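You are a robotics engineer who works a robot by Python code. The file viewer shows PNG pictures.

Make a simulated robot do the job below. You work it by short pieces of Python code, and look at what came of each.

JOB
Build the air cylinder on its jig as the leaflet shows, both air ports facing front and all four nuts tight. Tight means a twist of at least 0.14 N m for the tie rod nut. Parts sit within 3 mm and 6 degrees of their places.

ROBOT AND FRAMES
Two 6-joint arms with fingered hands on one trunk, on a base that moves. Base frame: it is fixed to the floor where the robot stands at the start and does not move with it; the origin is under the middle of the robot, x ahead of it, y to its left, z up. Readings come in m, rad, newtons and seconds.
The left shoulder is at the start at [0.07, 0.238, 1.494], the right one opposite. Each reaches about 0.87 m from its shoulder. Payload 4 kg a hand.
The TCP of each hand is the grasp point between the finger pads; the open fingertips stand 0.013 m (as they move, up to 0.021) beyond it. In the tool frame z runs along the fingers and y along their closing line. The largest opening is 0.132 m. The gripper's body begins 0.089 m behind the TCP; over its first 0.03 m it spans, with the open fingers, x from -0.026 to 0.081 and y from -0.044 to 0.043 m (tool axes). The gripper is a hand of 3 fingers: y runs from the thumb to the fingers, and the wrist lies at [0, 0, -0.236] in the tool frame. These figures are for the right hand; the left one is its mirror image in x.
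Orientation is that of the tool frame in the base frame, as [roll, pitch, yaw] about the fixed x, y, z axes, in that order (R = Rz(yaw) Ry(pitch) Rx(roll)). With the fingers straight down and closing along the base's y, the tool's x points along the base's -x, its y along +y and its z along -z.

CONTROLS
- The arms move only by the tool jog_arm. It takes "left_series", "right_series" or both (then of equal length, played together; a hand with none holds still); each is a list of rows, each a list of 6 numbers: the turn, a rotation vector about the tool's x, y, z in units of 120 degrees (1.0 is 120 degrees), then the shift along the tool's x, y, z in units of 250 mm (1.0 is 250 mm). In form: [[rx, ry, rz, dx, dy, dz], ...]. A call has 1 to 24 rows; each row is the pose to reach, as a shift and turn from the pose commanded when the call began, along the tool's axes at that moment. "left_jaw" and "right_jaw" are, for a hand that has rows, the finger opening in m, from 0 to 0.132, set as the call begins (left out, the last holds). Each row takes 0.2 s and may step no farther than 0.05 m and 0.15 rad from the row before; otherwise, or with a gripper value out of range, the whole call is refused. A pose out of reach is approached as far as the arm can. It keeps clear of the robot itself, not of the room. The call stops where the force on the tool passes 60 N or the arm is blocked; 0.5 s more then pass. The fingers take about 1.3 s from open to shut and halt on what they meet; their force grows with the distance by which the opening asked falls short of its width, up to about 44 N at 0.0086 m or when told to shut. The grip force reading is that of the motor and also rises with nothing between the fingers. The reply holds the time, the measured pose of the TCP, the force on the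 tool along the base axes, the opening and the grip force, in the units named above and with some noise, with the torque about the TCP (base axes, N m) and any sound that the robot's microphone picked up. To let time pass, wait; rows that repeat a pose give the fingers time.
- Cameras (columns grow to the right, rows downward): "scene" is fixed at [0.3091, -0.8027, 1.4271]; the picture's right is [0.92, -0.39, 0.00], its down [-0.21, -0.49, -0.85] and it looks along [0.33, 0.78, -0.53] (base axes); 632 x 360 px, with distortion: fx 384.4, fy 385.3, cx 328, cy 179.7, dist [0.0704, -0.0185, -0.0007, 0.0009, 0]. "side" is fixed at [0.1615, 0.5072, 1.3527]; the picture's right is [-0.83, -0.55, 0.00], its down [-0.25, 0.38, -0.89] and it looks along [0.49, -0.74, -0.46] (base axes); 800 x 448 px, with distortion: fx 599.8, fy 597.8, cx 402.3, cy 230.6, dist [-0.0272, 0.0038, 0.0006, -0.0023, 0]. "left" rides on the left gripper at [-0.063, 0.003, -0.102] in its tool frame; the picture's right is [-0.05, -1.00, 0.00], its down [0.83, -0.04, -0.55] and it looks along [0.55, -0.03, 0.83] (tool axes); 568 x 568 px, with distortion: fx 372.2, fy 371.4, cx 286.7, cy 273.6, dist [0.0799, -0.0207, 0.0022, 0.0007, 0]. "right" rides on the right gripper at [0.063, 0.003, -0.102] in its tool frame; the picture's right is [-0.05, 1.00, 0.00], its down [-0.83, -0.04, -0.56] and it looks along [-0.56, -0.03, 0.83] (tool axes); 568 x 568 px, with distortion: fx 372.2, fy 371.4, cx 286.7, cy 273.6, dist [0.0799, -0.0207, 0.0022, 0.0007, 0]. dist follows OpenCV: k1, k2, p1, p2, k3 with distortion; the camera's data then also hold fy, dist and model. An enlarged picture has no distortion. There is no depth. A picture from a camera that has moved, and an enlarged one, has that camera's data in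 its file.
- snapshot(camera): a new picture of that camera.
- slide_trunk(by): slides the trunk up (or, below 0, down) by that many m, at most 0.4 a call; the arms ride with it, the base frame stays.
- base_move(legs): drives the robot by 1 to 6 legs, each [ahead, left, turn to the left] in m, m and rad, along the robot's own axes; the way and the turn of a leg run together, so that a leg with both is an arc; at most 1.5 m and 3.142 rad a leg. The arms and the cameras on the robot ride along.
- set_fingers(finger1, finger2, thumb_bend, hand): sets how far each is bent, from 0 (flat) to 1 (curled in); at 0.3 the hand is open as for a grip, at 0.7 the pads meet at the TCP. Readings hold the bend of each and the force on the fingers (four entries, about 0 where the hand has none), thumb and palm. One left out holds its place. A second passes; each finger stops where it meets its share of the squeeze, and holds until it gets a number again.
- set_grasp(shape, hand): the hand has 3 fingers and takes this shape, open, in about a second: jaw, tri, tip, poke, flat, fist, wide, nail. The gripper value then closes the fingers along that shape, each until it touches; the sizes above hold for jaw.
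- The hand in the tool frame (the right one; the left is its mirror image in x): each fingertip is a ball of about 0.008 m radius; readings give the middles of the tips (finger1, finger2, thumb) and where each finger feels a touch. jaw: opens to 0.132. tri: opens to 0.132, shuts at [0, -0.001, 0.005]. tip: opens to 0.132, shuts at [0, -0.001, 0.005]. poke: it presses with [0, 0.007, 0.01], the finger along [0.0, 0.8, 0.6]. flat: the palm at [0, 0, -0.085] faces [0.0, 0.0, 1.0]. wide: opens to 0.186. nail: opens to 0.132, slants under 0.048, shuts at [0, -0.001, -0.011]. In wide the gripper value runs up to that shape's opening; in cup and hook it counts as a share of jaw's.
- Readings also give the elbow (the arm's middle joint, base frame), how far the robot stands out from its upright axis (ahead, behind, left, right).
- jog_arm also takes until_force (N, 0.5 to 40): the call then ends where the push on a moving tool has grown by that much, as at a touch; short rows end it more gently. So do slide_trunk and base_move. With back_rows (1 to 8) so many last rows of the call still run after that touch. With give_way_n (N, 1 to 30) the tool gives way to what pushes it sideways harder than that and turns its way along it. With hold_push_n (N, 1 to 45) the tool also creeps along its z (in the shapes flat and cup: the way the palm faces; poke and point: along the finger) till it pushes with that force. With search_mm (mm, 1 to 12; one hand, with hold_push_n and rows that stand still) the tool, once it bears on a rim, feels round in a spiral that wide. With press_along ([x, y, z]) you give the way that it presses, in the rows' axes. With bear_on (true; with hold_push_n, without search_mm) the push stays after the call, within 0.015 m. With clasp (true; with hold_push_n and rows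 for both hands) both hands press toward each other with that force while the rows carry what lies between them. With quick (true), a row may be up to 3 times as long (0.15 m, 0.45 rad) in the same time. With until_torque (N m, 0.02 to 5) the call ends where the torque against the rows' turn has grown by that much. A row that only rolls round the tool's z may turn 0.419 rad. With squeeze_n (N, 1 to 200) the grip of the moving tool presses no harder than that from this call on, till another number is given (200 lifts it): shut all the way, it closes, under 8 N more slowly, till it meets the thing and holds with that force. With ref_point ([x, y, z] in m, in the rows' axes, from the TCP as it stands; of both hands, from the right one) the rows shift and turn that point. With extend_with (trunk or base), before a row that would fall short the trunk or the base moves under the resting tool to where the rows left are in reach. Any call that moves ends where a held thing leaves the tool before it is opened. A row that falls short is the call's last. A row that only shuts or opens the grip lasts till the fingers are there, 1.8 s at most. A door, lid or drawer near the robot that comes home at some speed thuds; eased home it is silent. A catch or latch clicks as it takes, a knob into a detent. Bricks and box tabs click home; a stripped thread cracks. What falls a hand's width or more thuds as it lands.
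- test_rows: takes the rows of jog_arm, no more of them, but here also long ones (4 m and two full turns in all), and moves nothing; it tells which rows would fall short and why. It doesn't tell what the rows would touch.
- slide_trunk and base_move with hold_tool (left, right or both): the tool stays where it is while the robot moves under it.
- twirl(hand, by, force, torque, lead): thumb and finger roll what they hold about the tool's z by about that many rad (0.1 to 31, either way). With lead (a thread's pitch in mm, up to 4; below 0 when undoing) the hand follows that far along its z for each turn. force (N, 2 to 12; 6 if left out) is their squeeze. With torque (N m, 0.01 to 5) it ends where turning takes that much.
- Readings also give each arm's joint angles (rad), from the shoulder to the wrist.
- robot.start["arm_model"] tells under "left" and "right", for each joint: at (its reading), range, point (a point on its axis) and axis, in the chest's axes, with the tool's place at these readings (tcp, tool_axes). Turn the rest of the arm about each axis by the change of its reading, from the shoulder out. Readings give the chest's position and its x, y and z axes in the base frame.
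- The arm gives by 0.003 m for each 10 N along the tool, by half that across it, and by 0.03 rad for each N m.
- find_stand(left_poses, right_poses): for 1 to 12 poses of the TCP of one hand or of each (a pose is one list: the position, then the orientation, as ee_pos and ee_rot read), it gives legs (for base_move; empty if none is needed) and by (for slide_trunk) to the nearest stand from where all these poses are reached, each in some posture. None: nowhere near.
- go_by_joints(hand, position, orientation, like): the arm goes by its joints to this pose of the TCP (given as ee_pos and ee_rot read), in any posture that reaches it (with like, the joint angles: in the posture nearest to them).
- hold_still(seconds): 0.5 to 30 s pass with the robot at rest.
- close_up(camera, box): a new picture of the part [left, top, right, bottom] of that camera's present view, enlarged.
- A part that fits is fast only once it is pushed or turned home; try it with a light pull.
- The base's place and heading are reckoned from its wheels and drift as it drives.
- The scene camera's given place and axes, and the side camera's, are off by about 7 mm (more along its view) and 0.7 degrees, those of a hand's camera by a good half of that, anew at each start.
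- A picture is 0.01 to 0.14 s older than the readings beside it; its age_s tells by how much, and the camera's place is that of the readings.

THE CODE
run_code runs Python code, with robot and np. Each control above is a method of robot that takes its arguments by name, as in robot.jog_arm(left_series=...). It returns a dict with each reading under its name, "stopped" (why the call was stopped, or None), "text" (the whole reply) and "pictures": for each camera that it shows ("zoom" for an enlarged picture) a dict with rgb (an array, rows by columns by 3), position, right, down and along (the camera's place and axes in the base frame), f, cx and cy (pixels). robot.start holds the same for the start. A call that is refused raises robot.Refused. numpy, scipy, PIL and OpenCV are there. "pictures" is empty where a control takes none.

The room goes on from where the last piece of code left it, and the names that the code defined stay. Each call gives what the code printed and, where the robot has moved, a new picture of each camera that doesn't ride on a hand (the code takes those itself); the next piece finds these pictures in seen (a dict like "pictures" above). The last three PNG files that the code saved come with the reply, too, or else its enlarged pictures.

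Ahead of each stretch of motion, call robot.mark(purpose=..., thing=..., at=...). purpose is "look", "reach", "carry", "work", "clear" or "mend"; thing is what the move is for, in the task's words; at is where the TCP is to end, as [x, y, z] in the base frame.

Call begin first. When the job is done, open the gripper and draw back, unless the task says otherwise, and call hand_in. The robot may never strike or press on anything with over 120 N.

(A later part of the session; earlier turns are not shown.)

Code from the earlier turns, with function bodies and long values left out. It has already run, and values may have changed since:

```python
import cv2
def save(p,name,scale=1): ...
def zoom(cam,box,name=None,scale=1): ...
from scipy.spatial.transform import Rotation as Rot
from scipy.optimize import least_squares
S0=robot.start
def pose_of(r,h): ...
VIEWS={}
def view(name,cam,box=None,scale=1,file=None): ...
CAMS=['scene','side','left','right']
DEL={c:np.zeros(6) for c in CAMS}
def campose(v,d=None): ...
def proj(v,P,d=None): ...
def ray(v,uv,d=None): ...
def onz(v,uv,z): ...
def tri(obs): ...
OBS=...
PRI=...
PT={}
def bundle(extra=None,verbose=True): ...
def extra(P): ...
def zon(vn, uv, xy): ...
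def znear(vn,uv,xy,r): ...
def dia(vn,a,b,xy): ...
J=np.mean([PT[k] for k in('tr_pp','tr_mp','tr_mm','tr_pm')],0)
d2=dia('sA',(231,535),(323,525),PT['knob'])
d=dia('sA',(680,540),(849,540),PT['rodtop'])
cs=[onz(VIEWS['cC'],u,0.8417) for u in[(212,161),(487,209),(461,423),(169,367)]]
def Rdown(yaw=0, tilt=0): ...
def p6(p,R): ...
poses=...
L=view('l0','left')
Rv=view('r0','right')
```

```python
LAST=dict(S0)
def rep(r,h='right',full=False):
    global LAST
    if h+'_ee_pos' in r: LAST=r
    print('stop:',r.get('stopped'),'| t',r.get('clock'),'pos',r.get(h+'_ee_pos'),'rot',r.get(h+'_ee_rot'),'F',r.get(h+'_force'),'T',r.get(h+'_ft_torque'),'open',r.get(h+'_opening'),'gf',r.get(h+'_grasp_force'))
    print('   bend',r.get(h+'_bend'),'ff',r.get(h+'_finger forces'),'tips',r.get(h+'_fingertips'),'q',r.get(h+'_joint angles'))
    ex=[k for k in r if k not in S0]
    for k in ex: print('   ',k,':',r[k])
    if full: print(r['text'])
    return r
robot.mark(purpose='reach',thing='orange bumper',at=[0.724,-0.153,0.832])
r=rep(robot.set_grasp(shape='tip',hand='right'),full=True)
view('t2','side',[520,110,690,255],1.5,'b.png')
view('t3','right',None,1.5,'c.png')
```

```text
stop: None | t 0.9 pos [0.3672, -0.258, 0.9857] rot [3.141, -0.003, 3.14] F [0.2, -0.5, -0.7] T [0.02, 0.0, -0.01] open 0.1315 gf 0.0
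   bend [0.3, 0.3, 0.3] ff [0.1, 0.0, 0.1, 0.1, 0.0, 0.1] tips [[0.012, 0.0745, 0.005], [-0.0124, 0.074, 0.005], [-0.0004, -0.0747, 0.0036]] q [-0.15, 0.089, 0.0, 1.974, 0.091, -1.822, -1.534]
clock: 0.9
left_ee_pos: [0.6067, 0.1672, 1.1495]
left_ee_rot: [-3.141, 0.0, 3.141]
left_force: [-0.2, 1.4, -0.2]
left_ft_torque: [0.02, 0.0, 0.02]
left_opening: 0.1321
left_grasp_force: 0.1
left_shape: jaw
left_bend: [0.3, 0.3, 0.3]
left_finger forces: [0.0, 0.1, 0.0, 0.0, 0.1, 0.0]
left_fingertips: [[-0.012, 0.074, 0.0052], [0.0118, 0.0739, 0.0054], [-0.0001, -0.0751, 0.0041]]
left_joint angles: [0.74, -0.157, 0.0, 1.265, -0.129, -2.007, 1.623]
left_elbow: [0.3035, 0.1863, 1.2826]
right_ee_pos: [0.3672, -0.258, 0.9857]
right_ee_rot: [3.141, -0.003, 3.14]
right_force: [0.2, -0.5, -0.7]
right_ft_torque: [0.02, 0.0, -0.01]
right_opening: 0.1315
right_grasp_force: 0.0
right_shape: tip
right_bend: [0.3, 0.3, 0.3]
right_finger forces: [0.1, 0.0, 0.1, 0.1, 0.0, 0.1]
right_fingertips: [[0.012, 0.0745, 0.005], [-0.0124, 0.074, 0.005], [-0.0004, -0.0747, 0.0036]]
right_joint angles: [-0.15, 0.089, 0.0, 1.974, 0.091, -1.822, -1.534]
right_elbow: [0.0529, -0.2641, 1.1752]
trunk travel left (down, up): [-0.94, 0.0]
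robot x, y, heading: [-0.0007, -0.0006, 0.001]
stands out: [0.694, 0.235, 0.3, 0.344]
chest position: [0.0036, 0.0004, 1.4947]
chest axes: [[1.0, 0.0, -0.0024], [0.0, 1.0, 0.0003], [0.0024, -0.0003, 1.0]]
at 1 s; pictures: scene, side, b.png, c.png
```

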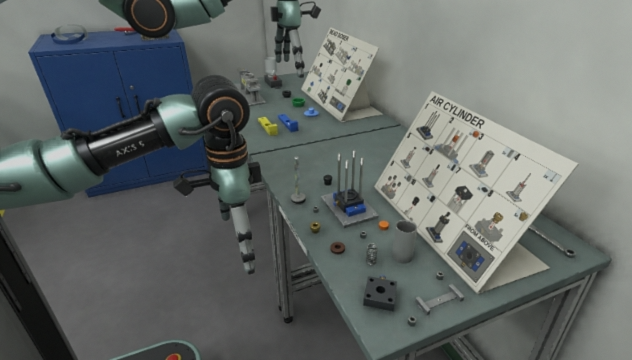

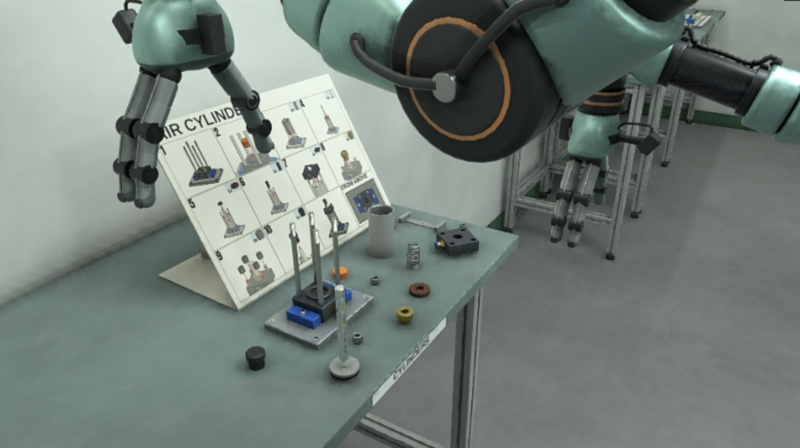

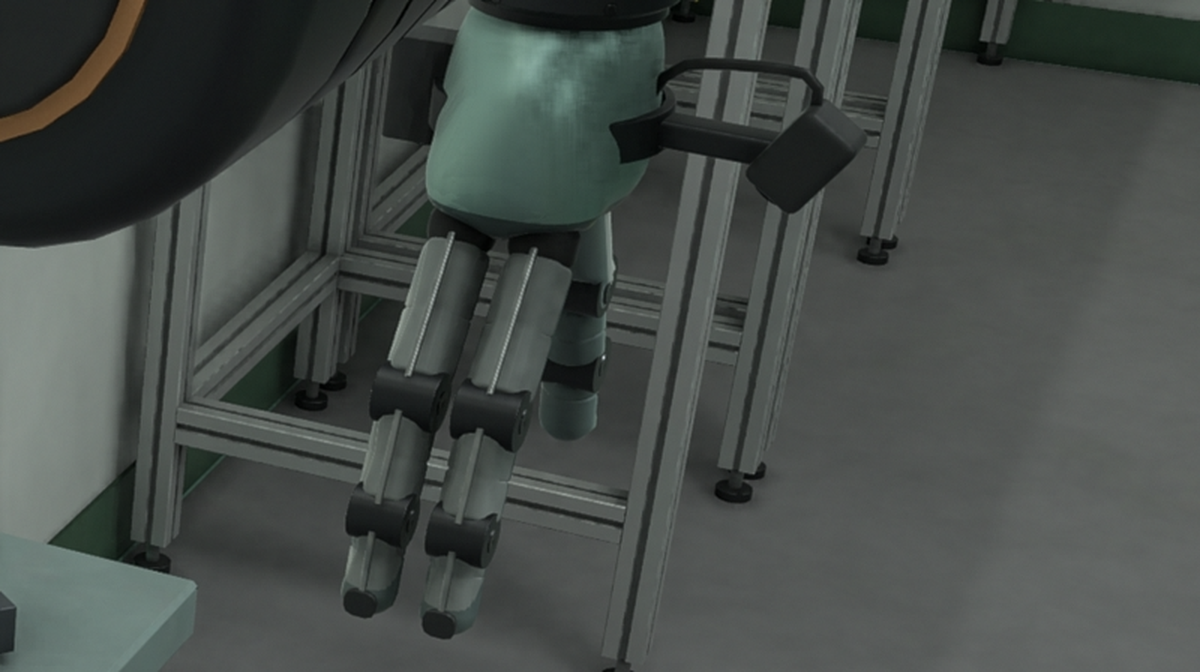

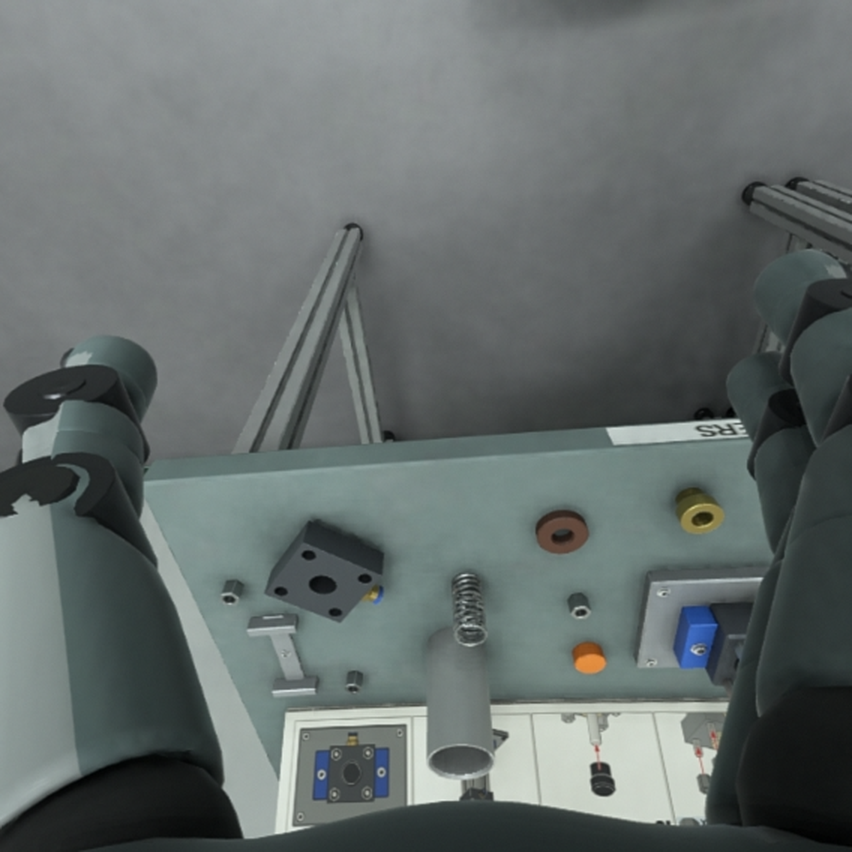

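```python
def onplane(v,uv,p0,n):
    c,w=ray(v,uv); return c+w*np.dot(np.array(p0)-c,n)/np.dot(w,n)
pL,RL=pose_of(S0,'left'); pR,RR=pose_of(S0,'right')
def tl(uv,x,v='t1',p=pL,R=RL): return (R.T@(onplane(VIEWS[v],uv,p+R@np.array([x,0,0]),R[:,0])-p))*1000
print('PIP',tl((475,358),.022),'DIP',tl((454,520),.021),'tip',tl((440,610),.012),'base',tl((545,135),.022))
print('PIP rim',tl((475,322),.022),tl((475,398),.022),'DIP rim',tl((454,487),.021),tl((454,554),.021))
print('thumb PIP',tl((843,235),.0105),'DIP',tl((893,340),.0095),'tip',tl((882,405),0))
print('palm bottom',tl((620,120),.0),tl((600,120),.02))
def tr(uv,y,v='t2'): return (RR.T@(onplane(VIEWS[v],uv,pR+RR@np.array([0,y,0]),RR[:,1])-pR))*1000
print('right PIP barrels',tr((372,395),.07),tr((443,403),.07),tr((452,413),.07),tr((522,420),.07))
print('right DIP barrels',tr((347,512),.074),tr((412,520),.074),tr((427,533),.074),tr((490,540),.074))
print('prox',tr((412,290),.048),tr((478,297),.048),tr((495,303),.048),tr((560,310),.048))
print('palm',tr((428,190),.035),tr((610,200),.0))
AM=S0['arm_model']
def fk(q,h='right',allp=False):
    m=AM[h]; T=np.eye(4); pts=[]
    for i in range(7):
        a=np.array(m['axis'][i],float); p=np.array(m['point'][i],float)
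        pts.append(T[:3,:3]@p+T[:3,3])
        if np.linalg.norm(a)<.5: continue
        Ri=Rot.from_rotvec(a/np.linalg.norm(a)*(q[i]-m['at'][i])).as_matrix(); Ti=np.eye(4);Ti[:3,:3]=Ri;Ti[:3,3]=p-Ri@p; T=T@Ti
    P=T[:3,:3]@np.array(m['tcp'])+T[:3,3]; R=T[:3,:3]@np.array(m['tool_axes']).T
    return (P,R,np.array(pts)) if allp else (P,R)
def ik(p,R,chest,yaw=0,h='right',q0=None):
    Rc=Rot.from_euler('z',yaw).as_matrix(); pc=Rc.T@(np.array(p)-chest); Rc_=Rc.T@R
    rg=np.array(AM[h]['range']); idx=[0,1,3,4,5,6]
    q=np.array(AM[h]['at'] if q0 is None else q0,float)
    def f(x):
        q[idx]=x; P,Rr=fk(q,h); return np.r_[P-pc,0.3*Rot.from_matrix(Rr@Rc_.T).as_rotvec()]
    s=least_squares(f,np.clip(q[idx],rg[idx,0]+1e-3,rg[idx,1]-1e-3),bounds=(rg[idx,0],rg[idx,1])); q[idx]=s.x
    return q.copy(),np.linalg.norm(s.fun),(Rc@fk(q,h,True)[2][3])+chest
tg={'bump':[.724,-.153,.83],'nutC':[.75,-.344,.83],'nutD':[.633,-.418,.83],'knob':[.674,.087,.835],'bush':[.562,-.103,.84],'nutA':[.592,-.027,.83],'jig hi':[.678,-.048,1.13],'jig':[.678,-.048,.98],'pist':[.565,.036,.95],'pist hi':[.565,.036,1.1]}
for chest in ([.22,0.0,1.3947],[.22,0.08,1.3947],[.25,0.10,1.4447]):
    print(chest)
    for k,p in tg.items():
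        q,e,el=ik(p,Rdown(),np.array(chest)); print('  ',k,q.round(2),round(e,4),el.round(2))
save(VIEWS['sA'],'a.png',0.2)
```

```text
PIP [ 22.      61.2833 -46.4412] DIP [ 21.      73.1976 -13.2911] tip [12.     75.33    9.3516] base [ 22.      34.5538 -88.3952]
PIP rim [ 22.      59.6287 -53.8896] [ 22.      63.1396 -38.0854] DIP rim [ 21.      71.6061 -20.3554] [21.     74.8515 -5.9503]
thumb PIP [ 10.5    -55.9493 -44.9574] DIP [  9.5    -69.9628 -13.5854] tip [  0.     -72.3483   6.9148]
palm bottom [ -0.      -2.0686 -82.3093] [ 20.      18.5671 -88.409 ]
right PIP barrels [-17.3316  70.     -49.8443] [  2.7553  70.     -52.2365] [  5.6017  70.     -49.9136] [ 24.7668  70.     -52.4926]
right DIP barrels [-19.0688  74.     -14.5832] [ -0.2622  74.     -17.1075] [  4.4339  74.     -14.304 ] [ 22.0758  74.     -16.9451]
prox [-16.7407  48.     -74.1117] [  1.9606  48.     -76.0366] [  6.8638  48.     -75.3141] [ 24.7043  48.     -77.1353]
palm [-19.9095  35.     -99.2369] [ 21.6121  -0.     -93.8279]
[0.22, 0.0, 1.3947]
   bump [ 0.31 -0.19  0.    1.23 -0.18 -1.54 -1.51] 0.0 [ 0.41 -0.18  1.1 ]
   nutC [ 0.41  0.22  0.    1.06  0.2  -1.49 -1.68] 0.0 [ 0.44 -0.31  1.12]
   nutD [ 0.01  0.49  0.    1.48  0.5  -1.5  -1.62] 0.0 [ 0.32 -0.39  1.11]
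   knob [ 0.88 -0.4   0.    0.03 -0.1  -1.04 -1.19] 0.0899 [ 0.53 -0.11  1.23]
   bush [-0.21 -0.4   0.    1.78 -0.36 -1.58 -1.65] 0.0207 [ 0.26 -0.11  1.1 ]
   nutA [-0.01 -0.4   0.    1.49 -0.3  -1.53 -1.54] 0.0592 [ 0.31 -0.11  1.1 ]
   jig hi [ 0.43 -0.4   0.    1.71 -0.28 -2.01 -1.56] 0.1249 [ 0.44 -0.11  1.14]
   jig [ 0.31 -0.4   0.    1.6  -0.31 -1.97 -1.55] 0.053 [ 0.41 -0.11  1.12]
   pist [ 0.05 -0.4   0.    1.75 -0.14 -1.93 -1.57] 0.1443 [ 0.33 -0.11  1.1 ]
   pist hi [ 0.02 -0.4   0.    2.07 -0.04 -2.01 -1.6 ] 0.198 [ 0.32 -0.11  1.1 ]
[0.22, 0.08, 1.3947]
   bump [ 0.29 -0.01  0.    1.27 -0.01 -1.57 -1.57] 0.0 [ 0.41 -0.15  1.1 ]
   nutC [ 0.48  0.35  0.    0.9   0.32 -1.42 -1.79] 0.0 [ 0.45 -0.27  1.14]
   nutD [ 0.06  0.64  0.    1.29  0.65 -1.41 -1.74] 0.0 [ 0.33 -0.35  1.14]
   knob [ 0.33 -0.4   0.    1.06 -0.29 -1.47 -1.39] 0.0507 [ 0.41 -0.03  1.13]
   bush [-0.23 -0.21  0.    1.87 -0.21 -1.64 -1.63] 0.0 [ 0.25 -0.09  1.08]
   nutA [-0.13 -0.4   0.    1.68 -0.39 -1.55 -1.61] 0.0062 [ 0.28 -0.03  1.1 ]
   jig hi [ 0.29 -0.4   0.    1.95 -0.44 -2.01 -1.73] 0.1044 [ 0.4  -0.03  1.12]
   jig [ 0.21 -0.4   0.    1.79 -0.43 -1.99 -1.66] 0.0 [ 0.38 -0.03  1.11]
   pist [-0.06 -0.4   0.    1.95 -0.25 -1.95 -1.66] 0.0897 [ 0.3  -0.03  1.1 ]
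   pist hi [-0.1  -0.4   0.    2.27 -0.17 -2.01 -1.73] 0.1528 [ 0.29 -0.03  1.1 ]
[0.25, 0.1, 1.4447]
   bump [ 0.22  0.03  0.    1.21  0.03 -1.43 -1.58] 0.0 [ 0.42 -0.15  1.14]
   nutC [ 0.44  0.37  0.    0.77  0.35 -1.26 -1.85] 0.0 [ 0.47 -0.25  1.19]
   nutD [ 0.03  0.62  0.    1.14  0.66 -1.26 -1.83] 0.0 [ 0.36 -0.32  1.19]
   knob [ 0.19 -0.4   0.    1.09 -0.35 -1.35 -1.4 ] 0.0326 [ 0.4  -0.01  1.16]
   bush [-0.3  -0.12  0.    1.79 -0.12 -1.49 -1.6 ] 0.0 [ 0.25 -0.1   1.13]
   nutA [-0.21 -0.34  0.    1.62 -0.33 -1.42 -1.59] 0.0 [ 0.28 -0.03  1.14]
   jig hi [ 0.13 -0.4   0.    2.07 -0.45 -2.01 -1.78] 0.0742 [ 0.39 -0.01  1.16]
   jig [ 0.07 -0.34  0.    1.82 -0.35 -1.88 -1.66] 0.0 [ 0.37 -0.03  1.15]
   pist [-0.22 -0.4   0.    1.95 -0.26 -1.77 -1.7 ] 0.0722 [ 0.28 -0.01  1.15]
   pist hi [-0.22 -0.4   0.    2.32 -0.2  -2.01 -1.77] 0.1195 [ 0.28 -0.01  1.15]
at 1 s; pictures: a.png
```

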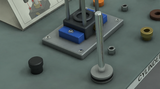

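```python
import itertools,time
rg=np.array(AM['right']['range'])
def margin(p,R,x,y,yaw,dz):
    q,e,el=ik(p,R,np.array([x+0.0037,y,1.4947+dz]),yaw)
    if e>1e-4: return -e*5,q
    return min(q[1]-rg[1,0],q[5]-rg[5,0],q[3]-0.35,rg[3,1]-q[3],q[0]-rg[0,0]),q
tg={'bump':[.724,-.153,.83],'nutC':[.75,-.344,.825],'nutD':[.633,-.418,.825],'knob':[.674,.087,.835],'bush':[.562,-.103,.835],'jig hi':[.678,-.048,1.115],'pist':[.565,.036,.94],'pist hi':[.58,.03,1.0],'jignut':[.656,-.028,1.03]}
t0=time.time();res=[]
for yaw in (0,0.26,0.52,0.78):
  for x in (0.1,0.15,0.2,0.25):
    for y in (0.0,0.05,0.1,0.15,0.2,0.25):
      best=None
      for dz in (0,-0.06):
        m={}
        for k in ('nutC','jig hi','pist','knob','nutD'):
            m[k]=margin(tg[k],Rdown(),x,y,yaw,dz)[0]
            if m[k]<-0.1: break
        res.append((min(m.values()),yaw,x,y,dz,{k:round(float(v),2) for k,v in m.items()}))
res.sort(key=lambda a:-a[0])
for a in res[:25]: print(a)
print(time.time()-t0)
save(VIEWS['sA'],'a.png',0.2)
```

```text
(np.float64(0.329969494998244), 0.78, 0.15, 0.0, 0, {'nutC': 0.33, 'jig hi': 0.34, 'pist': 0.36, 'knob': 0.54, 'nutD': 0.41})
(np.float64(0.19099472648648708), 0.52, 0.2, 0.1, -0.06, {'nutC': 0.6, 'jig hi': 0.2, 'pist': 0.19, 'knob': 0.42, 'nutD': 0.35})
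(np.float64(0.1325775781952514), 0.52, 0.15, 0.1, -0.06, {'nutC': 0.26, 'jig hi': 0.13, 'pist': 0.16, 'knob': 0.48, 'nutD': 0.6})
(np.float64(0.1299512330204312), 0.52, 0.2, 0.1, 0, {'nutC': 0.13, 'jig hi': 0.28, 'pist': 0.38, 'knob': 0.42, 'nutD': 0.44})
(np.float64(0.12127207412285479), 0.52, 0.25, 0.1, 0, {'nutC': 0.5, 'jig hi': 0.12, 'pist': 0.25, 'knob': 0.36, 'nutD': 0.48})
(np.float64(0.11846756704709183), 0.26, 0.25, 0.2, -0.06, {'nutC': 0.29, 'jig hi': 0.12, 'pist': 0.22, 'knob': 0.34, 'nutD': 0.47})
(np.float64(-0.014300827932203594), 0.78, 0.25, 0.0, 0, {'nutC': 0.47, 'jig hi': -0.01, 'pist': 0.17, 'knob': 0.39, 'nutD': 0.14})
(np.float64(-0.014426547420733571), 0.78, 0.1, 0.0, -0.06, {'nutC': 0.41, 'jig hi': -0.01, 'pist': 0.19, 'knob': 0.55, 'nutD': 0.27})
(np.float64(-0.01951563232930699), 0.78, 0.2, 0.0, 0, {'nutC': 0.62, 'jig hi': -0.02, 'pist': 0.36, 'knob': 0.48, 'nutD': 0.26})
(np.float64(-0.03268787226355558), 0.52, 0.15, 0.05, 0, {'nutC': -0.02, 'jig hi': -0.03, 'pist': 0.32, 'knob': 0.38, 'nutD': 0.48})
(np.float64(-0.03358451108647206), 0.52, 0.2, 0.05, 0, {'nutC': 0.42, 'jig hi': -0.03, 'pist': 0.2, 'knob': 0.32, 'nutD': 0.61})
(np.float64(-0.038462790381985336), 0.52, 0.25, 0.05, 0, {'nutC': 0.68, 'jig hi': -0.04, 'pist': 0.04, 'knob': 0.26, 'nutD': 0.43})
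(np.float64(-0.04555685211825387), 0.52, 0.25, 0.1, -0.06, {'nutC': 0.63, 'jig hi': -0.05, 'pist': 0.19, 'knob': 0.35, 'nutD': 0.13})
(np.float64(-0.05527442864872996), 0.78, 0.1, 0.0, 0, {'nutC': -0.06, 'jig hi': 0.45, 'pist': 0.37, 'knob': 0.6, 'nutD': 0.41})
(np.float64(-0.05977456214597897), 0.52, 0.25, 0.05, -0.06, {'nutC': 0.65, 'jig hi': -0.06, 'pist': -0.05, 'knob': 0.22, 'nutD': 0.11})
(np.float64(-0.06293734547086761), 0.26, 0.2, 0.2, -0.06, {'nutC': -0.06, 'jig hi': -0.04, 'pist': 0.17, 'knob': 0.38, 'nutD': 0.17})
(np.float64(-0.06814338940003253), 0.52, 0.15, 0.15, -0.06, {'nutC': -0.04, 'jig hi': -0.07, 'pist': 0.26, 'knob': 0.51, 'nutD': 0.28})
(np.float64(-0.07238189302225641), 0.78, 0.15, 0.0, -0.06, {'nutC': 0.61, 'jig hi': -0.07, 'pist': 0.17, 'knob': 0.5, 'nutD': 0.05})
(np.float64(-0.07342475634803293), 0.52, 0.2, 0.05, -0.06, {'nutC': 0.77, 'jig hi': -0.07, 'pist': 0.14, 'knob': 0.31, 'nutD': 0.31})
(np.float64(-0.07808061110421335), 0.26, 0.25, 0.25, -0.06, {'nutC': -0.05, 'jig hi': -0.08, 'pist': 0.23, 'knob': 0.48, 'nutD': -0.01})
(np.float64(-0.08033717273652358), 0.26, 0.25, 0.15, 0, {'nutC': -0.01, 'jig hi': -0.08, 'pist': 0.17, 'knob': 0.24, 'nutD': 0.37})
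(np.float64(-0.08178715647810678), 0.52, 0.2, 0.15, 0, {'nutC': -0.07, 'jig hi': -0.08, 'pist': 0.43, 'knob': 0.53, 'nutD': -0.0})
(np.float64(-0.08761343099804661), 0.52, 0.1, 0.1, -0.06, {'nutC': -0.09, 'jig hi': 0.01, 'pist': 0.17, 'knob': 0.52, 'nutD': 0.33})
(np.float64(-0.0937147247579488), 0.26, 0.25, 0.2, 0, {'nutC': -0.09, 'jig hi': 0.14, 'pist': 0.41, 'knob': 0.35, 'nutD': -0.03})
(np.float64(-0.0987286482202255), 0.52, 0.15, 0.05, -0.06, {'nutC': 0.49, 'jig hi': -0.1, 'pist': 0.15, 'knob': 0.38, 'nutD': 0.55})
33.42492318153381
at 1 s; pictures: a.png
```

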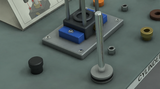

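```python
def segdist(a,b,c,d):
    s=np.linspace(0,1,40)[:,None]; P=a+(b-a)*s; u=d-c; t=np.clip((P-c)@u/(u@u+1e-12),0,1)[:,None]
    return np.min(np.linalg.norm(P-(c+u*t),axis=1))
def caps(q,h,x,y,yaw,dz):
    P,R,pts=fk(q,h,True); Rc=Rot.from_euler('z',yaw).as_matrix(); c=np.array([x,y,1.4947+dz]); W=lambda p:Rc@p+c
    return [(W(pts[1]),W(pts[3]),.075),(W(pts[3]),W(pts[5]),.065),(W(pts[5]),W(P-R[:,2]*.1),.055)]
def body(x,y,yaw,dz):
    Rc=Rot.from_euler('z',yaw).as_matrix(); c=np.array([x,y,1.4947+dz]); W=lambda p:Rc@np.array(p)+c
    return [(W([0.03,-.08,-.25]),W([0.03,-.08,.1]),.13),(W([0.03,.08,-.25]),W([0.03,.08,.1]),.13),(W([-.12,0,-1.2]),W([-.12,0,.1]),.11)]
def marginL(p,R,x,y,yaw,dz):
    q,e,el=ik(p,R,np.array([x,y,1.4947+dz]),yaw,'left',[0.2,0.1,0,1.5,0,-1.6,0])
    if e>1e-4: return -e*5,q
    return min(q[1]-rg[1,0],q[5]-rg[5,0],q[3]-0.35,rg[3,1]-q[3],q[0]-rg[0,0]),q
cs=np.array([0.3091,-0.8027,1.4271]);cd=np.array([0.1615,0.5072,1.3527]);JJ=np.array([.678,-.048,.98])
res=[]
for yaw in (0,-0.26,-0.52,-0.78):
  for x in (0.15,0.2,0.25):
    for y in (-0.25,-0.3,-0.35,-0.4,-0.45):
      for dz in (0,-0.05):
        m={}
        for k in ('nutD','nutC','knob','jig hi','bump','jignut'):
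            m[k],q=marginL(tg[k],Rdown(np.pi/2),x,y,yaw,dz)
            if m[k]<0: break
        else:
            C=caps(q,'left',x,y,yaw,dz)[:2]+caps(np.array(AM['right']['at']),'right',x,y,yaw,dz)+body(x,y,yaw,dz)
            los=[round(min(segdist(c,JJ,a,b)-r for a,b,r in C),3) for c in (cs,cd)]
            res.append((round(min(m.values()),2),yaw,x,y,dz,los,{k:round(float(v),2) for k,v in m.items()}))
res.sort(key=lambda a:-a[0])
for a in res[:30]: print(a)
Sv=view('s0','side'); print(onz(Sv,(609,258),0),onz(Sv,(505,228),0))
save(VIEWS['sA'],'a.png',0.2)
```

```text
[ 0.6723 -1.9603  0.    ] [ 1.1936 -1.9769  0.    ]
at 1 s; pictures: a.png
```

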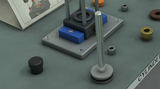

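```python
res=[]
for yaw in (0,-0.26,-0.52,-0.78):
  for x in (0.15,0.2,0.25):
    for y in (-0.2,-0.25,-0.3,-0.35,-0.4,-0.45):
      for dz in (0,-0.05):
        m={}
        for k in ('nutD','nutC','knob','jig hi','bump','jignut'):
            m[k],q=marginL(tg[k],Rdown(-np.pi/2),x,y,yaw,dz)
            if m[k]<0: break
        else:
            C=caps(q,'left',x,y,yaw,dz)[:2]+caps(np.array(AM['right']['at']),'right',x,y,yaw,dz)+body(x,y,yaw,dz)
            los=[round(float(min(segdist(c,JJ,a,b)-r for a,b,r in C)),3) for c in (cs,cd)]
            res.append((round(float(min(m.values())),2),yaw,x,y,dz,los,{k:round(float(v),2) for k,v in m.items()},q.round(2)))
res.sort(key=lambda a:-a[0])
for a in res[:30]: print(a)
save(VIEWS['sA'],'a.png',0.2)
```

```text
(0.13, -0.26, 0.15, -0.4, -0.05, [0.121, 0.126], {'nutD': 0.13, 'nutC': 0.16, 'knob': 0.43, 'jig hi': 0.22, 'bump': 0.64, 'jignut': 0.45}, array([-0.12,  1.06,  0.  ,  1.77,  1.05, -1.55,  0.43]))
(0.11, -0.26, 0.2, -0.4, 0, [0.079, 0.158], {'nutD': 0.11, 'nutC': 0.22, 'knob': 0.4, 'jig hi': 0.56, 'bump': 0.65, 'jignut': 0.67}, array([-0.37,  1.12,  0.  ,  1.84,  1.05, -1.33,  0.51]))
(0.05, -0.26, 0.15, -0.45, -0.05, [0.113, 0.168], {'nutD': 0.22, 'nutC': 0.33, 'knob': 0.05, 'jig hi': 0.46, 'bump': 0.6, 'jignut': 0.63}, array([-0.23,  1.24,  0.  ,  1.68,  1.22, -1.37,  0.36]))
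(0.01, -0.52, 0.2, -0.2, -0.05, [0.059, 0.097], {'nutD': 0.01, 'nutC': 0.25, 'knob': 0.7, 'jig hi': 0.22, 'bump': 0.55, 'jignut': 0.28}, array([-0.44,  1.17,  0.  ,  2.24,  1.  , -1.45,  1.13]))
at 1 s; pictures: a.png
```

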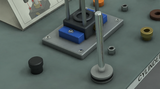

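```python
res=[]
for yaw in (-0.26,-0.33,-0.4,-0.47):
  for x in (0.12,0.15,0.18,0.21):
    for y in (-0.28,-0.32,-0.36,-0.40):
      for dz in (-0.02,-0.06,-0.1):
        m={}
        for k in ('nutD','nutC','knob','jig hi','bump','jignut'):
            m[k],q=marginL(tg[k],Rdown(-np.pi/2),x,y,yaw,dz)
            if m[k]<0.08: break
        else:
            C=caps(q,'left',x,y,yaw,dz)[:2]+caps(np.array(AM['right']['at']),'right',x,y,yaw,dz)+body(x,y,yaw,dz)
            los=[round(float(min(segdist(c,JJ,a,b)-r for a,b,r in C)),3) for c in (cs,cd)]
            res.append((round(float(min(m.values())),2),yaw,x,y,dz,los,{k:round(float(v),2) for k,v in m.items()},q.round(2)))
res.sort(key=lambda a:-a[0])
for a in res[:15]: print(a)
print(robot.find_stand(left_poses=[p6(p,Rdown(-np.pi/2)) for p in tg.values()])['text'])
save(VIEWS['sA'],'a.png',0.2)
```

```text
(0.2, -0.33, 0.12, -0.4, -0.1, [0.173, 0.177], {'nutD': 0.2, 'nutC': 0.43, 'knob': 0.56, 'jig hi': 0.34, 'bump': 0.53, 'jignut': 0.74}, array([-0.38,  1.57,  0.  ,  1.77,  1.49, -1.2 ,  0.54]))
(0.13, -0.4, 0.12, -0.32, -0.1, [0.148, 0.11], {'nutD': 0.13, 'nutC': 0.31, 'knob': 0.76, 'jig hi': 0.25, 'bump': 0.5, 'jignut': 0.6}, array([-0.29,  1.42,  0.  ,  1.91,  1.33, -1.35,  0.75]))
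(0.12, -0.26, 0.15, -0.4, -0.06, [0.13, 0.122], {'nutD': 0.12, 'nutC': 0.27, 'knob': 0.49, 'jig hi': 0.21, 'bump': 0.63, 'jignut': 0.46}, array([-0.12,  1.1 ,  0.  ,  1.79,  1.08, -1.55,  0.45]))
(0.12, -0.26, 0.18, -0.4, -0.02, [0.096, 0.143], {'nutD': 0.12, 'nutC': 0.22, 'knob': 0.42, 'jig hi': 0.45, 'bump': 0.66, 'jignut': 0.59}, array([-0.27,  1.11,  0.  ,  1.82,  1.06, -1.41,  0.48]))
(0.12, -0.33, 0.15, -0.36, -0.06, [0.118, 0.117], {'nutD': 0.12, 'nutC': 0.3, 'knob': 0.69, 'jig hi': 0.39, 'bump': 0.6, 'jignut': 0.61}, array([-0.28,  1.26,  0.  ,  1.88,  1.19, -1.4 ,  0.63]))
(0.1, -0.33, 0.12, -0.36, -0.1, [0.154, 0.086], {'nutD': 0.13, 'nutC': 0.3, 'knob': 0.71, 'jig hi': 0.1, 'bump': 0.51, 'jignut': 0.42}, array([-0.09,  1.19,  0.  ,  1.83,  1.18, -1.59,  0.57]))
(0.09, -0.26, 0.15, -0.4, -0.1, [0.134, 0.111], {'nutD': 0.09, 'nutC': 0.35, 'knob': 0.69, 'jig hi': 0.16, 'bump': 0.49, 'jignut': 0.49}, array([-0.14,  1.26,  0.  ,  1.84,  1.23, -1.52,  0.52]))
(0.09, -0.33, 0.12, -0.4, -0.06, [0.139, 0.143], {'nutD': 0.22, 'nutC': 0.09, 'knob': 0.33, 'jig hi': 0.35, 'bump': 0.59, 'jignut': 0.58}, array([-0.2 ,  1.22,  0.  ,  1.71,  1.2 , -1.43,  0.46]))
(0.08, -0.26, 0.18, -0.4, -0.06, [0.109, 0.153], {'nutD': 0.08, 'nutC': 0.33, 'knob': 0.66, 'jig hi': 0.56, 'bump': 0.59, 'jignut': 0.62}, array([-0.37,  1.37,  0.  ,  1.89,  1.26, -1.29,  0.59]))
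legs: None
by: None
at 1 s; pictures: scene, side, a.png
```

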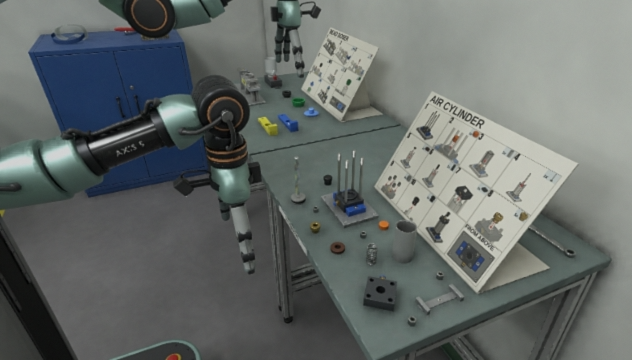

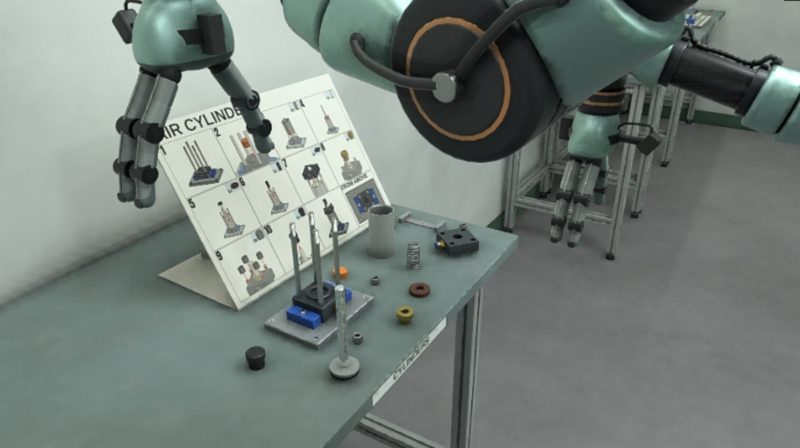

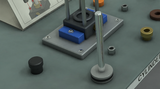

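```python
def marginR(p,R,x,y,yaw,dz):
    q,e,el=ik(p,R,np.array([x,y,1.4947+dz]),yaw,'right',[0.2,0.1,0,1.5,0,-1.6,-1.])
    if e>1e-4: return -e*5,q
    return min(q[1]-rg[1,0],1.3-q[1],q[5]-rg[5,0],q[3]-0.35,rg[3,1]-q[3],q[0]-rg[0,0]),q
res=[];t0=time.time()
for yaw in (0.65,0.78,0.9,1.05,1.2,1.35):
  for x in (0.1,0.14,0.18,0.22):
    for y in (0.05,0.0,-0.05,-0.1,-0.15,-0.2,-0.25):
      for dz in (0,-0.05):
        m={}
        for k in ('nutD','nutC','jig hi','pist','knob','bump','jignut'):
            m[k],q=marginR(tg[k],Rdown(yaw),x,y,yaw,dz)
            if m[k]<0.05: break
        else:
            C=caps(q,'right',x,y,yaw,dz)[:2]+body(x,y,yaw,dz); CL=caps(np.array(AM['left']['at']),'left',x,y,yaw,dz)
            los=[round(float(min(segdist(c,JJ,a,b)-r for a,b,r in CC)),3) for c,CC in ((cs,C),(cd,C),(cd,CL))]
            res.append((round(float(min(m.values())),2),yaw,x,y,dz,los,{k:round(float(v),2) for k,v in m.items()},q.round(2)))
res.sort(key=lambda a:-a[0])
for a in res[:30]: print(a)
print(time.time()-t0)
save(VIEWS['sA'],'a.png',0.2)
```

```text
(0.21, 0.9, 0.1, -0.1, 0, [0.028, 0.179, -0.001], {'nutD': 0.43, 'nutC': 0.27, 'jig hi': 0.21, 'pist': 0.34, 'knob': 0.37, 'bump': 0.66, 'jignut': 0.25}, array([-0.03,  0.61,  0.  ,  1.83,  0.62, -1.76, -1.42]))
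(0.21, 0.9, 0.14, -0.1, 0, [0.011, 0.179, 0.002], {'nutD': 0.31, 'nutC': 0.48, 'jig hi': 0.21, 'pist': 0.33, 'knob': 0.52, 'bump': 0.72, 'jignut': 0.22}, array([-0.11,  0.56,  0.  ,  1.96,  0.57, -1.79, -1.36]))
(0.17, 0.9, 0.18, -0.1, 0, [-0.002, 0.179, 0.006], {'nutD': 0.21, 'nutC': 0.47, 'jig hi': 0.17, 'pist': 0.32, 'knob': 0.47, 'bump': 0.75, 'jignut': 0.17}, array([-0.18,  0.48,  0.  ,  2.07,  0.49, -1.83, -1.34]))
(0.16, 0.9, 0.1, -0.1, -0.05, [-0.007, 0.179, -0.043], {'nutD': 0.17, 'nutC': 0.36, 'jig hi': 0.17, 'pist': 0.19, 'knob': 0.59, 'bump': 0.61, 'jignut': 0.16}, array([-0.  ,  0.71,  0.  ,  1.93,  0.74, -1.85, -1.33]))
(0.16, 1.2, 0.14, -0.25, 0, [0.02, 0.179, 0.011], {'nutD': 0.16, 'nutC': 0.45, 'jig hi': 0.25, 'pist': 0.36, 'knob': 0.22, 'bump': 0.68, 'jignut': 0.29}, array([-0.07,  0.67,  0.  ,  1.85,  0.67, -1.72, -1.4 ]))
(0.14, 0.65, 0.18, 0.05, 0, [0.055, 0.131, -0.046], {'nutD': 0.43, 'nutC': 0.28, 'jig hi': 0.14, 'pist': 0.37, 'knob': 0.47, 'bump': 0.71, 'jignut': 0.28}, array([-0.28,  0.65,  0.  ,  2.1 ,  0.63, -1.73, -1.26]))
(0.12, 0.78, 0.14, -0.05, 0, [0.036, 0.178, -0.011], {'nutD': 0.43, 'nutC': 0.42, 'jig hi': 0.12, 'pist': 0.33, 'knob': 0.48, 'bump': 0.76, 'jignut': 0.18}, array([-0.08,  0.5 ,  0.  ,  1.95,  0.51, -1.82, -1.39]))
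(0.11, 1.05, 0.14, -0.2, 0, [-0.007, 0.179, -0.028], {'nutD': 0.25, 'nutC': 0.48, 'jig hi': 0.11, 'pist': 0.34, 'knob': 0.29, 'bump': 0.75, 'jignut': 0.19}, array([-0.01,  0.5 ,  0.  ,  1.86,  0.52, -1.82, -1.43]))
(0.11, 1.05, 0.18, -0.15, 0, [0.012, 0.179, 0.015], {'nutD': 0.12, 'nutC': 0.45, 'jig hi': 0.11, 'pist': 0.34, 'knob': 0.55, 'bump': 0.69, 'jignut': 0.26}, array([-0.23,  0.62,  0.  ,  2.07,  0.62, -1.75, -1.28]))
(0.11, 1.2, 0.18, -0.25, 0, [0.014, 0.179, -0.019], {'nutD': 0.11, 'nutC': 0.44, 'jig hi': 0.25, 'pist': 0.34, 'knob': 0.44, 'bump': 0.71, 'jignut': 0.22}, array([-0.1 ,  0.57,  0.  ,  1.94,  0.58, -1.78, -1.37]))
(0.1, 0.78, 0.18, -0.05, 0, [0.024, 0.178, -0.009], {'nutD': 0.32, 'nutC': 0.49, 'jig hi': 0.1, 'pist': 0.29, 'knob': 0.43, 'bump': 0.77, 'jignut': 0.15}, array([-0.17,  0.43,  0.  ,  2.07,  0.44, -1.86, -1.36]))
(0.09, 0.9, 0.22, -0.1, 0, [-0.009, 0.179, 0.009], {'nutD': 0.14, 'nutC': 0.47, 'jig hi': 0.09, 'pist': 0.18, 'knob': 0.41, 'bump': 0.78, 'jignut': 0.13}, array([-0.25,  0.36,  0.  ,  2.16,  0.37, -1.88, -1.36]))
(0.08, 1.05, 0.1, -0.15, 0, [0.032, 0.179, -0.025], {'nutD': 0.29, 'nutC': 0.41, 'jig hi': 0.08, 'pist': 0.37, 'knob': 0.36, 'bump': 0.65, 'jignut': 0.36}, array([-0.13,  0.77,  0.  ,  1.85,  0.77, -1.65, -1.38]))
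(0.08, 1.05, 0.1, -0.2, -0.05, [-0.025, 0.179, -0.051], {'nutD': 0.08, 'nutC': 0.33, 'jig hi': 0.08, 'pist': 0.2, 'knob': 0.43, 'bump': 0.62, 'jignut': 0.13}, array([ 0.09,  0.65,  0.  ,  1.84,  0.68, -1.88, -1.4 ]))
(0.08, 1.2, 0.22, -0.25, 0, [0.0, 0.179, -0.046], {'nutD': 0.08, 'nutC': 0.36, 'jig hi': 0.13, 'pist': 0.34, 'knob': 0.52, 'bump': 0.77, 'jignut': 0.15}, array([-0.13,  0.44,  0.  ,  2.03,  0.46, -1.85, -1.37]))
(0.06, 0.65, 0.14, 0.05, -0.05, [0.033, 0.16, -0.04], {'nutD': 0.27, 'nutC': 0.38, 'jig hi': 0.06, 'pist': 0.2, 'knob': 0.53, 'bump': 0.61, 'jignut': 0.22}, array([-0.15,  0.79,  0.  ,  2.08,  0.81, -1.79, -1.21]))
(0.06, 0.78, 0.14, -0.05, -0.05, [-0.001, 0.176, -0.054], {'nutD': 0.18, 'nutC': 0.37, 'jig hi': 0.06, 'pist': 0.18, 'knob': 0.49, 'bump': 0.66, 'jignut': 0.07}, array([-0.04,  0.58,  0.  ,  2.06,  0.63, -1.93, -1.29]))
(0.06, 1.05, 0.22, -0.15, 0, [-0.004, 0.179, 0.02], {'nutD': 0.06, 'nutC': 0.36, 'jig hi': 0.19, 'pist': 0.28, 'knob': 0.48, 'bump': 0.73, 'jignut': 0.19}, array([-0.28,  0.49,  0.  ,  2.16,  0.49, -1.82, -1.3 ]))
(0.05, 1.05, 0.14, -0.15, 0, [0.023, 0.179, 0.005], {'nutD': 0.19, 'nutC': 0.45, 'jig hi': 0.05, 'pist': 0.34, 'knob': 0.57, 'bump': 0.66, 'jignut': 0.32}, array([-0.19,  0.72,  0.  ,  1.96,  0.71, -1.69, -1.31]))
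60.55056357383728
at 1 s; pictures: a.png
```

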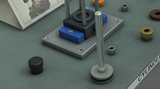

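```python
res=[]
for yaw in (0.65,0.72,0.78):
  for x in (0.14,0.16,0.18):
    for y in (-0.02,0.0,0.02,0.04):
        m={};qq={}
        for k in ('nutD','nutC','jig hi','pist','knob','bump','jignut','bush'):
            m[k],qq[k]=marginR(tg[k],Rdown(0),x,y,yaw,0)
        q=qq['jignut'];C=caps(q,'right',x,y,yaw,0)[:2]
        res.append((round(float(min(m.values())),2),yaw,x,y,round(float(min(segdist(cs,JJ,a,b)-r for a,b,r in C)),3),{k:round(float(v),2) for k,v in m.items()},qq['jig hi'].round(2)))
res.sort(key=lambda a:-a[0])
for a in res[:12]: print(a)

U=np.radians(120)
def cur(h='right'): return pose_of(LAST,h)
def to_rows(poses,h='right',base=None):
    p0,R0=base if base is not None else cur(h)
    return [[float(a) for a in np.r_[Rot.from_matrix(R0.T@R).as_rotvec()/U, R0.T@(np.array(p)-p0)/0.25]] for p,R in poses]
def curve(pts,blend=0.04):
    pts=[np.array(p,float) for p in pts]; out=[pts[0]]
    for i in range(1,len(pts)-1):
        a,b,c=pts[i-1],pts[i],pts[i+1]; la,lc=np.linalg.norm(a-b),np.linalg.norm(c-b)
        s=b+(a-b)/la*min(blend,la*(.5 if i>1 else .9)); e=b+(c-b)/lc*min(blend,lc*(.5 if i<len(pts)-2 else .9))
        out+=[(1-t)**2*s+2*t*(1-t)*b+t*t*e for t in np.linspace(0,1,12)]
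    out.append(pts[-1]); out=np.array(out); L=np.r_[0,np.cumsum(np.linalg.norm(np.diff(out,axis=0),axis=1))]
    return out,L
def plan(pts,R1=None,h='right',step=0.04,rstep=0.13,blend=0.04,rot=(0,1),n=None,rv=None):
    p0,R0=cur(h); out,L=curve([p0]+list(pts),blend)
    if rv is None: rv=np.zeros(3) if R1 is None else Rot.from_matrix(R1@R0.T).as_rotvec()
    for N in ([n] if n else range(1,25)):
        w=np.minimum(1,np.minimum(np.arange(1,N+1),np.arange(N,0,-1))/2.5); s=np.cumsum(w)/w.sum()
        P=np.stack([np.interp(s*L[-1],L,out[:,i]) for i in range(3)],1)
        f=np.clip((s-rot[0])/(rot[1]-rot[0]),0,1)
        ds=np.diff(np.r_[0,s]).max()*L[-1]; dr=np.diff(np.r_[0,f]).max()*np.linalg.norm(rv)
        if ds<=step and dr<=rstep: break
    assert ds<0.0495 and dr<0.149,(ds,dr)
    return [(P[i],Rot.from_rotvec(rv*f[i]).as_matrix()@R0) for i in range(N)]
def go(pts,R1=None,h='right',jaw=None,step=0.04,rstep=0.13,blend=0.04,rot=(0,1),n=None,rv=None,hold=0,full=False,**kw):
    ps=plan(pts,R1,h,step,rstep,blend,rot,n,rv); ps+=[ps[-1]]*hold
    a={h+'_series':to_rows(ps,h)}
    if jaw is not None: a[h+'_jaw']=float(jaw)
    return rep(robot.jog_arm(**a,**kw),h,full)
BY=0.75;BX=np.array([0.15,0.01,0]);Rb=Rot.from_euler('z',BY).as_matrix()
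pr=Rb.T@(np.array([0.730,-0.153,1.0])-BX);print(pr)
psR=plan([pr],Rdown(0.04-BY),n=12); psL=plan([[0.36,0.26,1.08],[0.33,0.28,0.90]],Rdown(0),h='left',n=12,blend=0.15,step=.05)
print(robot.test_rows(left_series=to_rows(psL,'left'),right_series=to_rows(psR))['text'])
save(VIEWS['sA'],'a.png',0.2)
```

```text
(0.25, 0.78, 0.14, -0.02, 0.037, {'nutD': 0.43, 'nutC': 0.31, 'jig hi': 0.25, 'pist': 0.35, 'knob': 0.53, 'bump': 0.7, 'jignut': 0.27, 'bush': 0.68}, array([-0.17,  1.05,  0.  ,  2.11,  1.04, -1.67, -0.33]))
(0.24, 0.65, 0.18, 0.04, 0.054, {'nutD': 0.43, 'nutC': 0.34, 'jig hi': 0.27, 'pist': 0.36, 'knob': 0.45, 'bump': 0.73, 'jignut': 0.24, 'bush': 0.61}, array([-0.22,  1.03,  0.  ,  2.21,  1.  , -1.7 , -0.38]))
(0.23, 0.72, 0.16, 0.0, 0.043, {'nutD': 0.43, 'nutC': 0.37, 'jig hi': 0.25, 'pist': 0.35, 'knob': 0.48, 'bump': 0.73, 'jignut': 0.23, 'bush': 0.66}, array([-0.15,  0.96,  0.  ,  2.15,  0.97, -1.76, -0.37]))
(0.22, 0.78, 0.16, -0.02, 0.029, {'nutD': 0.38, 'nutC': 0.45, 'jig hi': 0.22, 'pist': 0.35, 'knob': 0.5, 'bump': 0.71, 'jignut': 0.26, 'bush': 0.64}, array([-0.22,  1.08,  0.  ,  2.17,  1.04, -1.65, -0.27]))
(0.21, 0.72, 0.18, 0.0, 0.036, {'nutD': 0.39, 'nutC': 0.49, 'jig hi': 0.26, 'pist': 0.36, 'knob': 0.45, 'bump': 0.73, 'jignut': 0.21, 'bush': 0.62}, array([-0.2 ,  0.97,  0.  ,  2.22,  0.97, -1.75, -0.32]))
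(0.2, 0.78, 0.18, -0.02, 0.022, {'nutD': 0.32, 'nutC': 0.47, 'jig hi': 0.2, 'pist': 0.36, 'knob': 0.48, 'bump': 0.71, 'jignut': 0.24, 'bush': 0.6}, array([-0.27,  1.1 ,  0.  ,  2.24,  1.04, -1.63, -0.21]))
(0.19, 0.72, 0.14, 0.0, 0.051, {'nutD': 0.43, 'nutC': 0.19, 'jig hi': 0.23, 'pist': 0.34, 'knob': 0.5, 'bump': 0.73, 'jignut': 0.23, 'bush': 0.71}, array([-0.1 ,  0.93,  0.  ,  2.09,  0.96, -1.78, -0.43]))
(0.14, 0.65, 0.16, 0.04, 0.062, {'nutD': 0.44, 'nutC': 0.14, 'jig hi': 0.27, 'pist': 0.35, 'knob': 0.48, 'bump': 0.73, 'jignut': 0.24, 'bush': 0.66}, array([-0.16,  0.99,  0.  ,  2.14,  0.99, -1.73, -0.45]))
(0.13, 0.65, 0.16, 0.02, 0.064, {'nutD': 0.44, 'nutC': 0.27, 'jig hi': 0.13, 'pist': 0.35, 'knob': 0.44, 'bump': 0.77, 'jignut': 0.18, 'bush': 0.7}, array([-0.07,  0.81,  0.  ,  2.13,  0.86, -1.88, -0.51]))
(0.13, 0.65, 0.18, 0.02, 0.057, {'nutD': 0.43, 'nutC': 0.42, 'jig hi': 0.13, 'pist': 0.33, 'knob': 0.42, 'bump': 0.77, 'jignut': 0.17, 'bush': 0.65}, array([-0.12,  0.82,  0.  ,  2.19,  0.87, -1.87, -0.46]))
(0.11, 0.72, 0.16, 0.02, 0.045, {'nutD': 0.43, 'nutC': 0.28, 'jig hi': 0.11, 'pist': 0.36, 'knob': 0.51, 'bump': 0.69, 'jignut': 0.3, 'bush': 0.62}, array([-0.28,  1.19,  0.  ,  2.17,  1.11, -1.54, -0.3 ]))
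(0.1, 0.72, 0.14, -0.02, 0.052, {'nutD': 0.44, 'nutC': 0.29, 'jig hi': 0.1, 'pist': 0.34, 'knob': 0.47, 'bump': 0.76, 'jignut': 0.18, 'bush': 0.72}, array([-0.02,  0.78,  0.  ,  2.07,  0.84, -1.9 , -0.49]))
[ 0.3133 -0.5146  1.    ]
left hand would fall short: row 1, 2, 3, 4, 5, 6, 7, 8, 9 (row 1: joint 5 at its end (1 is at the shoulder); short by 0.009 m and 0.0 rad; another posture of the arm reaches the last pose; with extend_with the robot looks for a place from which the rows are in reach)
left fingertips at the last pose, as now bent (base frame): [[0.339, 0.354, 0.896], [0.315, 0.354, 0.896], [0.327, 0.205, 0.897]]
right fingertips at the last pose, as now bent (base frame): [[0.351, -0.45, 0.997], [0.37, -0.466, 0.997], [0.263, -0.571, 0.997]]
at 1 s; pictures: scene, side, a.png
```

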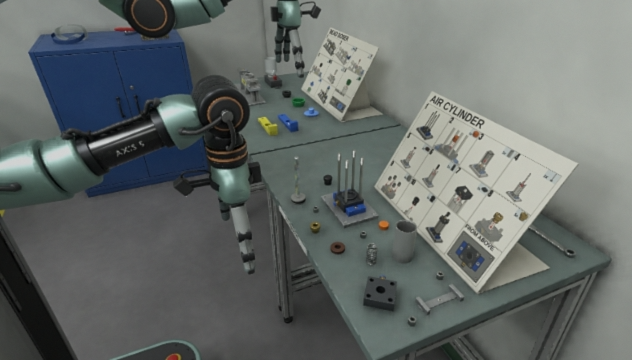

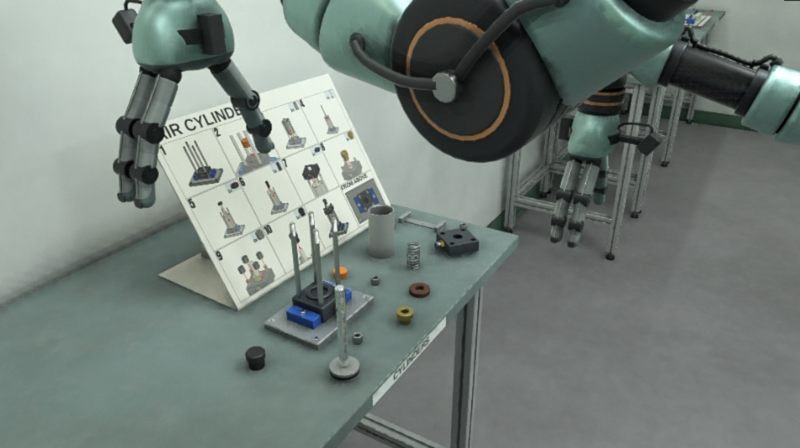

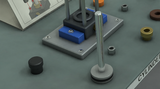

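```python
BY=0.69;BX=np.array([0.17,0.02,0]);Rb=Rot.from_euler('z',BY).as_matrix()
pr=Rb.T@(np.array([0.725,-0.160,1.005])-BX);print(pr)
psR=plan([pr],Rdown(0.04-BY),n=13); psL=plan([[0.55,0.26,1.03],[0.36,0.31,0.95],[0.32,0.31,0.90]],Rdown(0),h='left',n=13,blend=0.08,step=.05)
t=robot.test_rows(left_series=to_rows(psL,'left'),right_series=to_rows(psR))['text'];print(t)
if 'fall short' not in t:
    robot.mark(purpose='reach',thing='orange bumper',at=[0.725,-0.160,1.005])
    r=rep(robot.jog_arm(left_series=to_rows(psL,'left'),right_series=to_rows(psR),right_jaw=0.040,squeeze_n=8),full=True)
    view('t3','right',None,1.5,'c.png')
```

```text
[ 0.3135 -0.4921  1.005 ]
every row is in reach
left fingertips at the last pose, as now bent (base frame): [[0.329, 0.384, 0.896], [0.305, 0.384, 0.896], [0.317, 0.235, 0.897]]
right fingertips at the last pose, as now bent (base frame): [[0.348, -0.426, 1.002], [0.367, -0.44, 1.002], [0.267, -0.552, 1.002]]
stop: None | t 4.7 pos [0.3141, -0.4927, 1.005] rot [-3.141, 0.004, 2.492] F [-1.1, 0.7, -1.1] T [-0.03, 0.04, -0.02] open 0.0408 gf 0.1
   bend [0.58, 0.58, 0.58] ff [0.1, 0.0, 0.1, 0.0, 0.1, 0.1] tips [[0.0123, 0.0289, 0.0055], [-0.0119, 0.0282, 0.005], [-0.0007, -0.0296, 0.0037]] q [-0.599, 1.295, 0.0, 1.847, 1.131, -1.066, -0.618]
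    left joints allow a turn about the tool's z of : [4.538, -1.222]
    right joints allow a turn about the tool's z of : [3.491, -2.269]
clock: 4.7
left_ee_pos: [0.3175, 0.3112, 0.9007]
left_ee_rot: [-3.141, 0.0, 3.141]
left_force: [0.0, -0.8, -0.1]
left_ft_torque: [0.01, -0.04, -0.04]
left_opening: 0.1321
left_grasp_force: 0.1
left_shape: jaw
left_bend: [0.3, 0.3, 0.3]
left_finger forces: [0.0, 0.0, 0.0, 0.0, 0.0, 0.1]
left_fingertips: [[-0.012, 0.074, 0.0052], [0.0118, 0.0739, 0.0054], [-0.0001, -0.0751, 0.0041]]
left_joint angles: [-0.307, 0.272, 0.0, 1.806, 0.26, -1.492, 1.634]
left_elbow: [0.0022, 0.3263, 1.1926]
right_ee_pos: [0.3141, -0.4927, 1.005]
right_ee_rot: [-3.141, 0.004, 2.492]
right_force: [-1.1, 0.7, -1.1]
right_ft_torque: [-0.03, 0.04, -0.02]
right_opening: 0.0408
right_grasp_force: 0.1
right_shape: tip
right_bend: [0.58, 0.58, 0.58]
right_finger forces: [0.1, 0.0, 0.1, 0.0, 0.1, 0.1]
right_fingertips: [[0.0123, 0.0289, 0.0055], [-0.0119, 0.0282, 0.005], [-0.0007, -0.0296, 0.0037]]
right_joint angles: [-0.599, 1.295, 0.0, 1.847, 1.131, -1.066, -0.618]
right_elbow: [0.0469, -0.5458, 1.4038]
left joints allow a turn about the tool's z of: [4.538, -1.222]
right joints allow a turn about the tool's z of: [3.491, -2.269]
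trunk travel left (down, up): [-0.94, 0.0]
robot x, y, heading: [-0.0007, -0.0006, 0.001]
stands out: [0.405, 0.235, 0.395, 0.616]
chest position: [0.0014, -0.0016, 1.4934]
chest axes: [[1.0, 0.0, -0.001], [0.0, 1.0, 0.0007], [0.001, -0.0007, 1.0]]
at 5 s; pictures: scene, side, c.png
```

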